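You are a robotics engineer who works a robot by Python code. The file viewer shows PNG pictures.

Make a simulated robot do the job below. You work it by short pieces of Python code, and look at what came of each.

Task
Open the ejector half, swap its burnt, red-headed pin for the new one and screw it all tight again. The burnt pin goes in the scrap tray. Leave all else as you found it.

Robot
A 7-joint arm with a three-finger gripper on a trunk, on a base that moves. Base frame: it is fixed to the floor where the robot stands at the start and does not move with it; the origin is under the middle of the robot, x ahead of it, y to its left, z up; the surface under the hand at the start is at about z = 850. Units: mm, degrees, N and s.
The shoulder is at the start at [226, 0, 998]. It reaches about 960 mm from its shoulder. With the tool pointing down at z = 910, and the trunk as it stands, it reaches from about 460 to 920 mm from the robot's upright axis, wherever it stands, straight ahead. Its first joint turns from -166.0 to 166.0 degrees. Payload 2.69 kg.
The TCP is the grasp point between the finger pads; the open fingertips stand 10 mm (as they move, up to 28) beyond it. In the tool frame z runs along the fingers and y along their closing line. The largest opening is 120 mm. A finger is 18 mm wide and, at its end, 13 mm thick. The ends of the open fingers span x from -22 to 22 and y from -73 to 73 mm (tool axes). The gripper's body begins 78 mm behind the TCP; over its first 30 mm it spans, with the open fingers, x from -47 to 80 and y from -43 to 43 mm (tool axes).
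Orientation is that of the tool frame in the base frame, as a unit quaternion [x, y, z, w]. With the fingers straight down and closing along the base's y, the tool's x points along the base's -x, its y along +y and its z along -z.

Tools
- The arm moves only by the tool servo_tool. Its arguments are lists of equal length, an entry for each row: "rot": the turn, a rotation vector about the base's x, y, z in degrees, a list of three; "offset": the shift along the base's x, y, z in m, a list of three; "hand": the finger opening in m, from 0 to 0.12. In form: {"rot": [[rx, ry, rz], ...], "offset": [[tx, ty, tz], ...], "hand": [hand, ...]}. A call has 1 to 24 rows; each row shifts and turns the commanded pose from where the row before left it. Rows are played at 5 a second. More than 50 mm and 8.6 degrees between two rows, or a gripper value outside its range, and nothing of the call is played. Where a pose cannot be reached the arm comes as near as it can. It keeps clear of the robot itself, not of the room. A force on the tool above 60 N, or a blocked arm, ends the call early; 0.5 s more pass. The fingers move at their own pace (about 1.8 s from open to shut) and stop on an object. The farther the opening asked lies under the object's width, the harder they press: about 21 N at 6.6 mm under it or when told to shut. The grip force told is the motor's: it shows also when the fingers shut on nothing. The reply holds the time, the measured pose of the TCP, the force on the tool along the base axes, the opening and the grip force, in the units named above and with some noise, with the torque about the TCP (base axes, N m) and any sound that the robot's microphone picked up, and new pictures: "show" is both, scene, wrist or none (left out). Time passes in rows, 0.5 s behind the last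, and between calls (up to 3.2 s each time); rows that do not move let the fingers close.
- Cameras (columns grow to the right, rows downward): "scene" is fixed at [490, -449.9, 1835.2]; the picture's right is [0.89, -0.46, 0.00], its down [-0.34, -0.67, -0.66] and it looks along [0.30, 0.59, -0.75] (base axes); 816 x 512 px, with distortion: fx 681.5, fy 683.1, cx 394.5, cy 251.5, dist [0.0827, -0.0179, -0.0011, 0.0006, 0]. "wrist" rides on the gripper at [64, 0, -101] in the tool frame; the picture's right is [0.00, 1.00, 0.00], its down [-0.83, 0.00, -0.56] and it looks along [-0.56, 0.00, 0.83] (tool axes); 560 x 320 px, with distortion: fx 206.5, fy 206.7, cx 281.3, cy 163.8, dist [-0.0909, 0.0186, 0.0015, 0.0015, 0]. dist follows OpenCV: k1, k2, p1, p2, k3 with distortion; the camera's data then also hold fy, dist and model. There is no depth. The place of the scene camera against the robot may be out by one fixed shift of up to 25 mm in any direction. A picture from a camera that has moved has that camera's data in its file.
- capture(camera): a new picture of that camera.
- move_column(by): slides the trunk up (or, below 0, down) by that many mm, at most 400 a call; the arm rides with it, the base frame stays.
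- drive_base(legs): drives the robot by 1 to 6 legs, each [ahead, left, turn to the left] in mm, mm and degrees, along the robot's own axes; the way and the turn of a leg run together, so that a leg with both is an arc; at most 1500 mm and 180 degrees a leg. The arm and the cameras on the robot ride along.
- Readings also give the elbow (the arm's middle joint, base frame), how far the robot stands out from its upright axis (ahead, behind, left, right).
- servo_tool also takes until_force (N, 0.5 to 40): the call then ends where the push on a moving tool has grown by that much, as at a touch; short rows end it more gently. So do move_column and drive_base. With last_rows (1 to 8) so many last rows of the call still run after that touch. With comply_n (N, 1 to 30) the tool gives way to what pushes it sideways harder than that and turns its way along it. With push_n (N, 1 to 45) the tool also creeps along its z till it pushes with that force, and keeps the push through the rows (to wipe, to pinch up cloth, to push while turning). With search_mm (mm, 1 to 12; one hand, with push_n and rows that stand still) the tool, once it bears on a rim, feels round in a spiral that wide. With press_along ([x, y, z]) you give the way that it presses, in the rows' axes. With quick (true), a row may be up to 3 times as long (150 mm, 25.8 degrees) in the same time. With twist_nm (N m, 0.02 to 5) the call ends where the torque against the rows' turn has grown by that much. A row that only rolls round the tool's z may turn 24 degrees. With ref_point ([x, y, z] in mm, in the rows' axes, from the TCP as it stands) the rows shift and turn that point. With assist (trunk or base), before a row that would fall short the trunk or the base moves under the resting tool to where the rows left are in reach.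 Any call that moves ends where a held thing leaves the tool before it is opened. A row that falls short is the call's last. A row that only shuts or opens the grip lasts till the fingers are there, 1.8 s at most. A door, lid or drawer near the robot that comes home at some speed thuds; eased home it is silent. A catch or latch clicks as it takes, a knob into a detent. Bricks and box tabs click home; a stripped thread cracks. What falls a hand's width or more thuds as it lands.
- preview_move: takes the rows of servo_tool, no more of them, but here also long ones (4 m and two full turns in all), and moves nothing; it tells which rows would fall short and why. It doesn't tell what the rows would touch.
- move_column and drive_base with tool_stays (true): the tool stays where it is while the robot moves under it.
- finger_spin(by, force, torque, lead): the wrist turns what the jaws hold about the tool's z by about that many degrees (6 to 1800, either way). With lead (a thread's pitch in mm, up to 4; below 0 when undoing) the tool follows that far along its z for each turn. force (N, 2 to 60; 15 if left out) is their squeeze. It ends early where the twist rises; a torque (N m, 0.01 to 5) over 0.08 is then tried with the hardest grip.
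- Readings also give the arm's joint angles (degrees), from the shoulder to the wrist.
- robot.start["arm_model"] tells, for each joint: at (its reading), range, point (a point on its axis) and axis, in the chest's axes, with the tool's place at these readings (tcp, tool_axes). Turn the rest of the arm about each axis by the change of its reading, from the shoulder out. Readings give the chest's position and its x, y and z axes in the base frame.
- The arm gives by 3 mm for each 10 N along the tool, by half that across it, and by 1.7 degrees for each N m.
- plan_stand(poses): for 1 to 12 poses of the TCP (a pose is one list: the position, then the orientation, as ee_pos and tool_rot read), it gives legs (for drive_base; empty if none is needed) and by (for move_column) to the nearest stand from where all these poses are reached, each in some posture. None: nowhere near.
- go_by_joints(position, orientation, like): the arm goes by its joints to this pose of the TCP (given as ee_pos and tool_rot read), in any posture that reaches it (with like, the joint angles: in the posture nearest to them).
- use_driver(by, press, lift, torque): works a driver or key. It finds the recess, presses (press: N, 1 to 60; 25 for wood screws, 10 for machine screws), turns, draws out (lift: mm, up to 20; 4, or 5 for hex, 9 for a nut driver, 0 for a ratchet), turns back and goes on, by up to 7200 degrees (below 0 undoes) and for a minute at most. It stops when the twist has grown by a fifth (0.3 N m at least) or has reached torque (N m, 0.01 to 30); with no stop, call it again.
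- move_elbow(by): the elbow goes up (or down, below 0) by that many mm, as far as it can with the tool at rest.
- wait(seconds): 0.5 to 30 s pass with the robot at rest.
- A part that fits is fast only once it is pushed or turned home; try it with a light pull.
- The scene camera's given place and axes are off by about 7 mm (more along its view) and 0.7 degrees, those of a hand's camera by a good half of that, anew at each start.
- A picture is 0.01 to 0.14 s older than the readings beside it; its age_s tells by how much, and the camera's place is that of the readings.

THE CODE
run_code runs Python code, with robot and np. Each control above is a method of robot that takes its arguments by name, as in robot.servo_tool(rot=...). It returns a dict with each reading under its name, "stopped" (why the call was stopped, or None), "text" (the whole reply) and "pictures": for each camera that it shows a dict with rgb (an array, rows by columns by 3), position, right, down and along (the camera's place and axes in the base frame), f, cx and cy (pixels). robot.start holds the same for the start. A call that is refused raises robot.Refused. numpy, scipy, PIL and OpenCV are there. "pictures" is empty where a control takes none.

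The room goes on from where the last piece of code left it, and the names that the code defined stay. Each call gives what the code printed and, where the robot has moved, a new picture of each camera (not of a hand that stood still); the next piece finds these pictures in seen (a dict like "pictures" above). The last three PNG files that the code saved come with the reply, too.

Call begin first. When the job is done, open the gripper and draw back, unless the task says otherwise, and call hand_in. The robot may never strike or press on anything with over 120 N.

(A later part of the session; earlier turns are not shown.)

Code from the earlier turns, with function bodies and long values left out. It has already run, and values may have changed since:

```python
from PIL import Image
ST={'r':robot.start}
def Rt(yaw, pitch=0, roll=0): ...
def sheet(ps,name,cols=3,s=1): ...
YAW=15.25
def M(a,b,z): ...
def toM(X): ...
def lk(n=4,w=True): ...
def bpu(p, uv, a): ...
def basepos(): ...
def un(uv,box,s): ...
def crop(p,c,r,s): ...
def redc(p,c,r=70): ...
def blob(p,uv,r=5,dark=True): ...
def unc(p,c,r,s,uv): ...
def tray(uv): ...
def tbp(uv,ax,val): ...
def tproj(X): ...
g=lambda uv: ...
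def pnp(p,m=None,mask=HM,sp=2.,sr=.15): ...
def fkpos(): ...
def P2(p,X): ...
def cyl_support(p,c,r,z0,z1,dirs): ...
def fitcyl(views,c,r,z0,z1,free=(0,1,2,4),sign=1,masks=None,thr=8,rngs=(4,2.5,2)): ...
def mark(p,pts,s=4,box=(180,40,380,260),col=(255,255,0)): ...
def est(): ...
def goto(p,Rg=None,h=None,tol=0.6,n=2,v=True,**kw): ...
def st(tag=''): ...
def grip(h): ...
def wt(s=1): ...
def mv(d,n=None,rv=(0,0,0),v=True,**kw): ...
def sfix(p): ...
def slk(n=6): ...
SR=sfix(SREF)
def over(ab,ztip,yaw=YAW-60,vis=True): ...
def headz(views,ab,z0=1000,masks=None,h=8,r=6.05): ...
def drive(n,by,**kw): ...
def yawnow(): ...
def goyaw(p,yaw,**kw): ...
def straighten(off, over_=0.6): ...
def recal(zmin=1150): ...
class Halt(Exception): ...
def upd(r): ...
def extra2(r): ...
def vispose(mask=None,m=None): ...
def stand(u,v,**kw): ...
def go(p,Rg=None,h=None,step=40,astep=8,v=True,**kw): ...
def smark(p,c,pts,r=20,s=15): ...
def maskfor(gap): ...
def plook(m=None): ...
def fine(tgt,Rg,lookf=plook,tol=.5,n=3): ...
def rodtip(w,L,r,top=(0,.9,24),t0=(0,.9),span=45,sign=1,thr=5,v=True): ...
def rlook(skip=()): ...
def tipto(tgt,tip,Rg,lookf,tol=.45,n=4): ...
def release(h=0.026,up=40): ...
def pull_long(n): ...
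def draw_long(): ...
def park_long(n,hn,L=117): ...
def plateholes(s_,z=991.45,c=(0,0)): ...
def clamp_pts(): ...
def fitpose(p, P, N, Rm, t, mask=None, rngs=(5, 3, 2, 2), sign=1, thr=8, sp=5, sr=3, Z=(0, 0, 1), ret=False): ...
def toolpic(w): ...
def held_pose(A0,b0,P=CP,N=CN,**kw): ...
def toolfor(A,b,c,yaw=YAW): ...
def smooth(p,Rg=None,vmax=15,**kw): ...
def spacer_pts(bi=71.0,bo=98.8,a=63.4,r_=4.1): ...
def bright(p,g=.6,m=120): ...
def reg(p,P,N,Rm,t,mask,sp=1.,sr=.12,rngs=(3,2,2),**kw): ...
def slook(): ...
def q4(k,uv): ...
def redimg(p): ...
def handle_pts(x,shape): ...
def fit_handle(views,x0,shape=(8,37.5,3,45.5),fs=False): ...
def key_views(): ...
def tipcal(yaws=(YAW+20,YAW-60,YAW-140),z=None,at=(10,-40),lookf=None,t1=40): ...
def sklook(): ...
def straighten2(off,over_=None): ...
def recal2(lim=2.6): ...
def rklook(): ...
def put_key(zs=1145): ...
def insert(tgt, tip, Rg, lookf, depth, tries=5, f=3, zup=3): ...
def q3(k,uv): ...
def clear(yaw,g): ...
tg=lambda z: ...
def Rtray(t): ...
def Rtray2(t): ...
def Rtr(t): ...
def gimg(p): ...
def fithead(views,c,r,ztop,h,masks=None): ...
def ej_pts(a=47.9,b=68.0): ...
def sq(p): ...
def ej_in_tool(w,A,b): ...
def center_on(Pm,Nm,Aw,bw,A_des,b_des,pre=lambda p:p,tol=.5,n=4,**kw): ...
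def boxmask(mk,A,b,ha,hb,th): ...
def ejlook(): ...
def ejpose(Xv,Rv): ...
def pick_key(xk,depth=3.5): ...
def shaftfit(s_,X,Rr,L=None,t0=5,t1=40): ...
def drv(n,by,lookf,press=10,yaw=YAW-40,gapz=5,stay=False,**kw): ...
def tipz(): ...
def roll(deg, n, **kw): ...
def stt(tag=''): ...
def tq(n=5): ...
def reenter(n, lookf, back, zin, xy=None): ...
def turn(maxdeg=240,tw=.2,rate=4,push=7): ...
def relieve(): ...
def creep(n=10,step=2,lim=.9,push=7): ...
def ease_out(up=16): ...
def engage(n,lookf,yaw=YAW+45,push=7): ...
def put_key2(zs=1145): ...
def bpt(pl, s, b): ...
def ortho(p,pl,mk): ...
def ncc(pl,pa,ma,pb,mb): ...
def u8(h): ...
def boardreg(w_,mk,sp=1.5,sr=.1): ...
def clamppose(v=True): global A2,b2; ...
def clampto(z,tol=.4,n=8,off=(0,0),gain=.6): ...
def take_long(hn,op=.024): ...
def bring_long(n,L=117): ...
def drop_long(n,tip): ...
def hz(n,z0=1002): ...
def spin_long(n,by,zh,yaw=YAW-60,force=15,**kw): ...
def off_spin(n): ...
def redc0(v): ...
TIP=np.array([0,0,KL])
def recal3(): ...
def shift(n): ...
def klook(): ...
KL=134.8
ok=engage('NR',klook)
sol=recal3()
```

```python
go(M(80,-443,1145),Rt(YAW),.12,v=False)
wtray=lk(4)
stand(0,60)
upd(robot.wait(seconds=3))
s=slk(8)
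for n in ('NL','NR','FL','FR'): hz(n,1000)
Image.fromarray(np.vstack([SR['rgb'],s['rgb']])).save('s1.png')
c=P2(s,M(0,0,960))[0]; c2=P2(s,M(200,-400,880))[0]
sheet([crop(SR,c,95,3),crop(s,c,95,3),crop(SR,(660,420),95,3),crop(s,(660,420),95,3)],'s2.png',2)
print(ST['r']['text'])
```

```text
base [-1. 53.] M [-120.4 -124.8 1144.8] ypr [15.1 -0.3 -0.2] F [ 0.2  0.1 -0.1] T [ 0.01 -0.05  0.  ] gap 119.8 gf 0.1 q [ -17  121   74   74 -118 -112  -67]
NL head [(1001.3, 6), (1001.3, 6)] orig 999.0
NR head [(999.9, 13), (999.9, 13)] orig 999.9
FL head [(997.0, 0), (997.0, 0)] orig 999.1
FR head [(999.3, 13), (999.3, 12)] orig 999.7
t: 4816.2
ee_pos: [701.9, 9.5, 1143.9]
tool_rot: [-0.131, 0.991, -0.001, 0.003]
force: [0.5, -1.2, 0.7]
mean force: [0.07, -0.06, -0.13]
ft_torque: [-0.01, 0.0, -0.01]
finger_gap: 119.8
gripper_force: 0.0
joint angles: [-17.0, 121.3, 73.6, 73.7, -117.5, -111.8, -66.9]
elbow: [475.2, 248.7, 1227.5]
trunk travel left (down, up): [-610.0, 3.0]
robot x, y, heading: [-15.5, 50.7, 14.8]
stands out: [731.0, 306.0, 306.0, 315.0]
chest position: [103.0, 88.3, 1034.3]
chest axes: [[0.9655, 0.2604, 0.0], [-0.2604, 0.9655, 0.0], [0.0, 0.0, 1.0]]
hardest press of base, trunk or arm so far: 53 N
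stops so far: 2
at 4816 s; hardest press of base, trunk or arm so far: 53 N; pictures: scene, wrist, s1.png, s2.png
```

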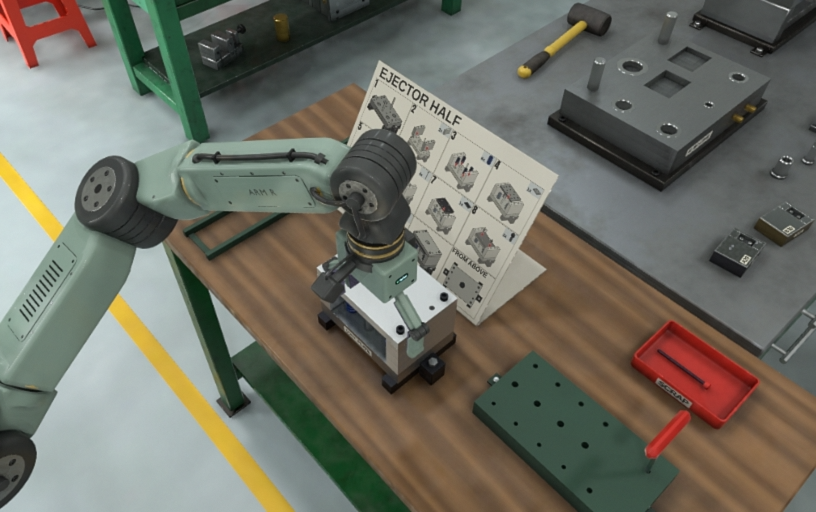

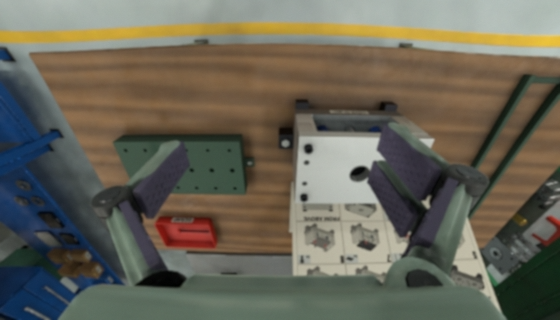

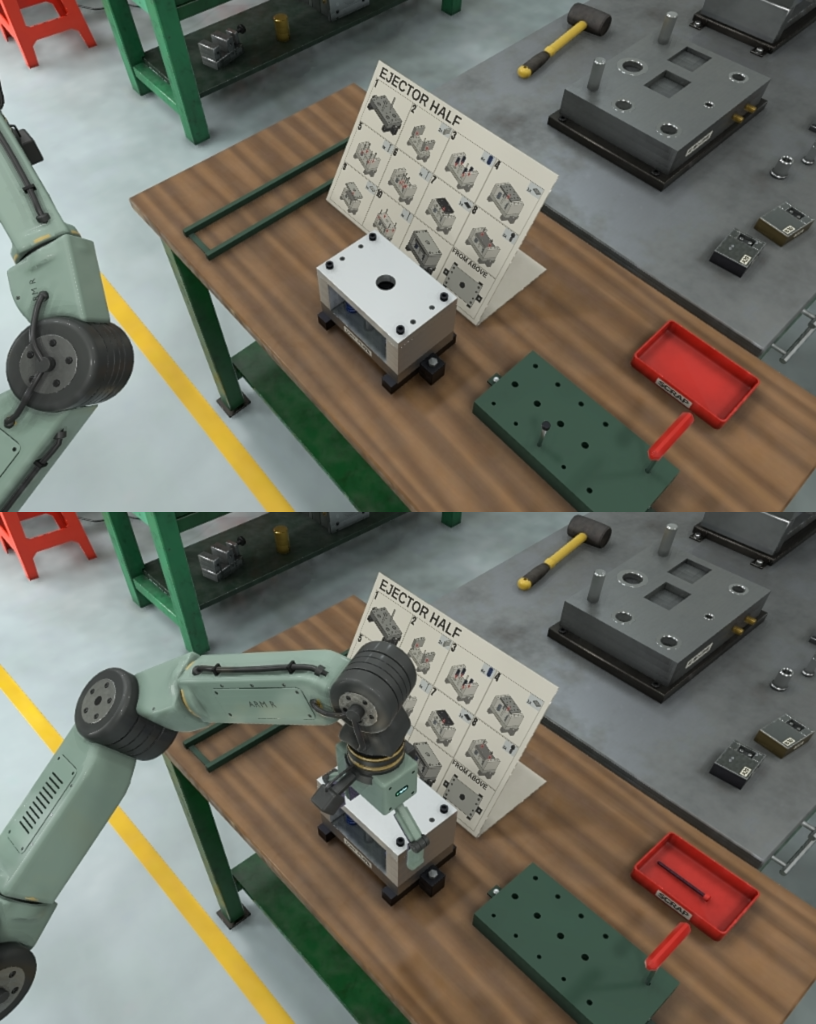

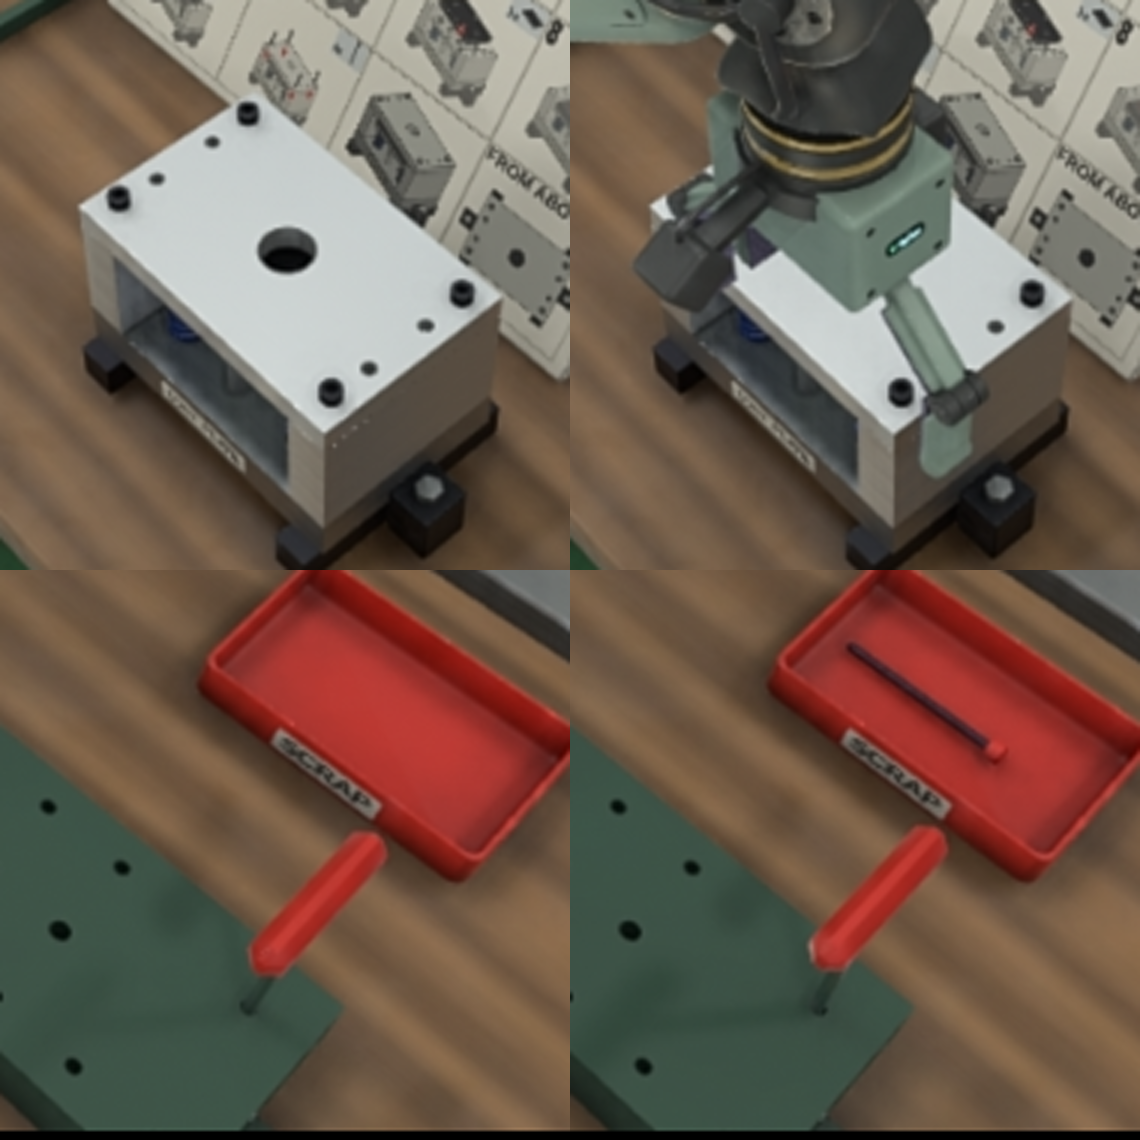

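```python
go(M(-260,-20,1145),Rt(YAW))
s=slk(8)
for n in ('NL','NR','FL','FR'): hz(n,1000)
sheet([crop(SR,c,95,3),crop(s,c,95,3)],'s2.png',2)
```

```text
go M [-259.8  -23.7 1144.7] ypr [15.2  0.  -0.1] F [ 1.  -0.5  0.2] T [ 0.02  0.01 -0.01] gap 119.8 gf 0.0 q [ -43  119   54  106 -131 -111  -81]
NL head [(998.8, 14), (998.9, 14)] orig 999.0
NR head [(999.9, 13), (999.9, 13)] orig 999.9
FL head [(999.1, 13), (999.1, 13)] orig 999.1
FR head [(999.3, 13), (999.3, 13)] orig 999.7
at 4818 s; hardest press of base, trunk or arm so far: 53 N; pictures: scene, wrist, s2.png
```

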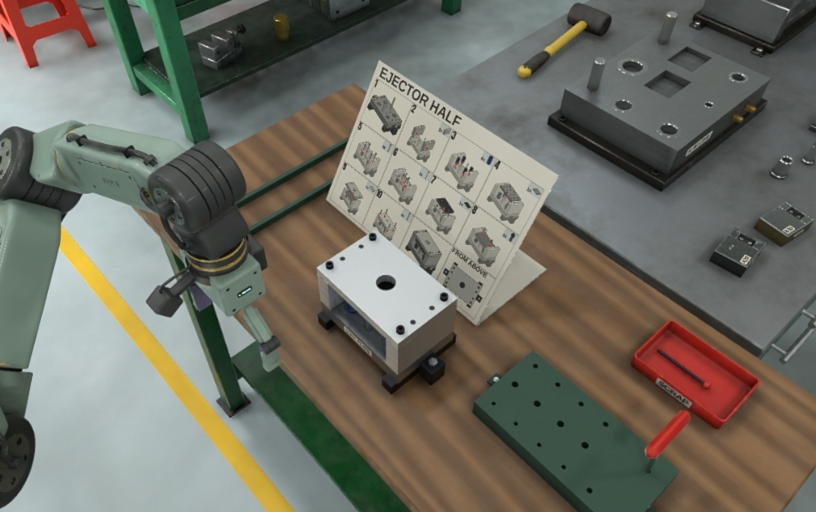

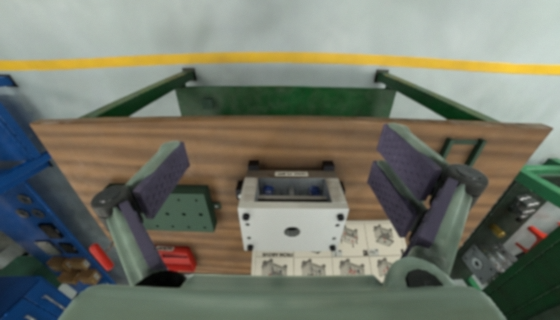

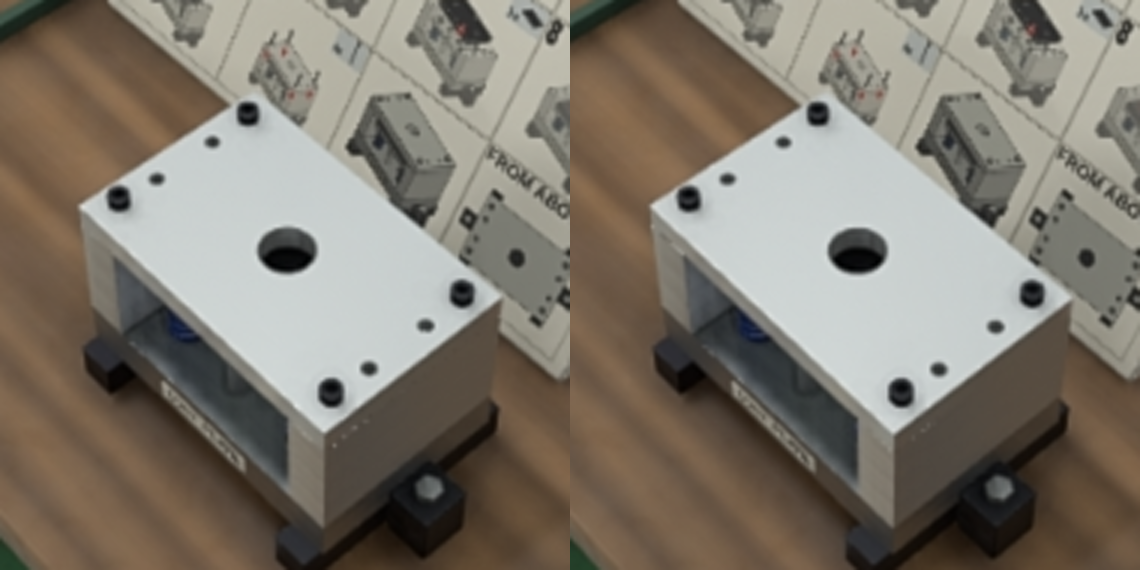

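Request:
hand_in()

```text
Handed in.
```

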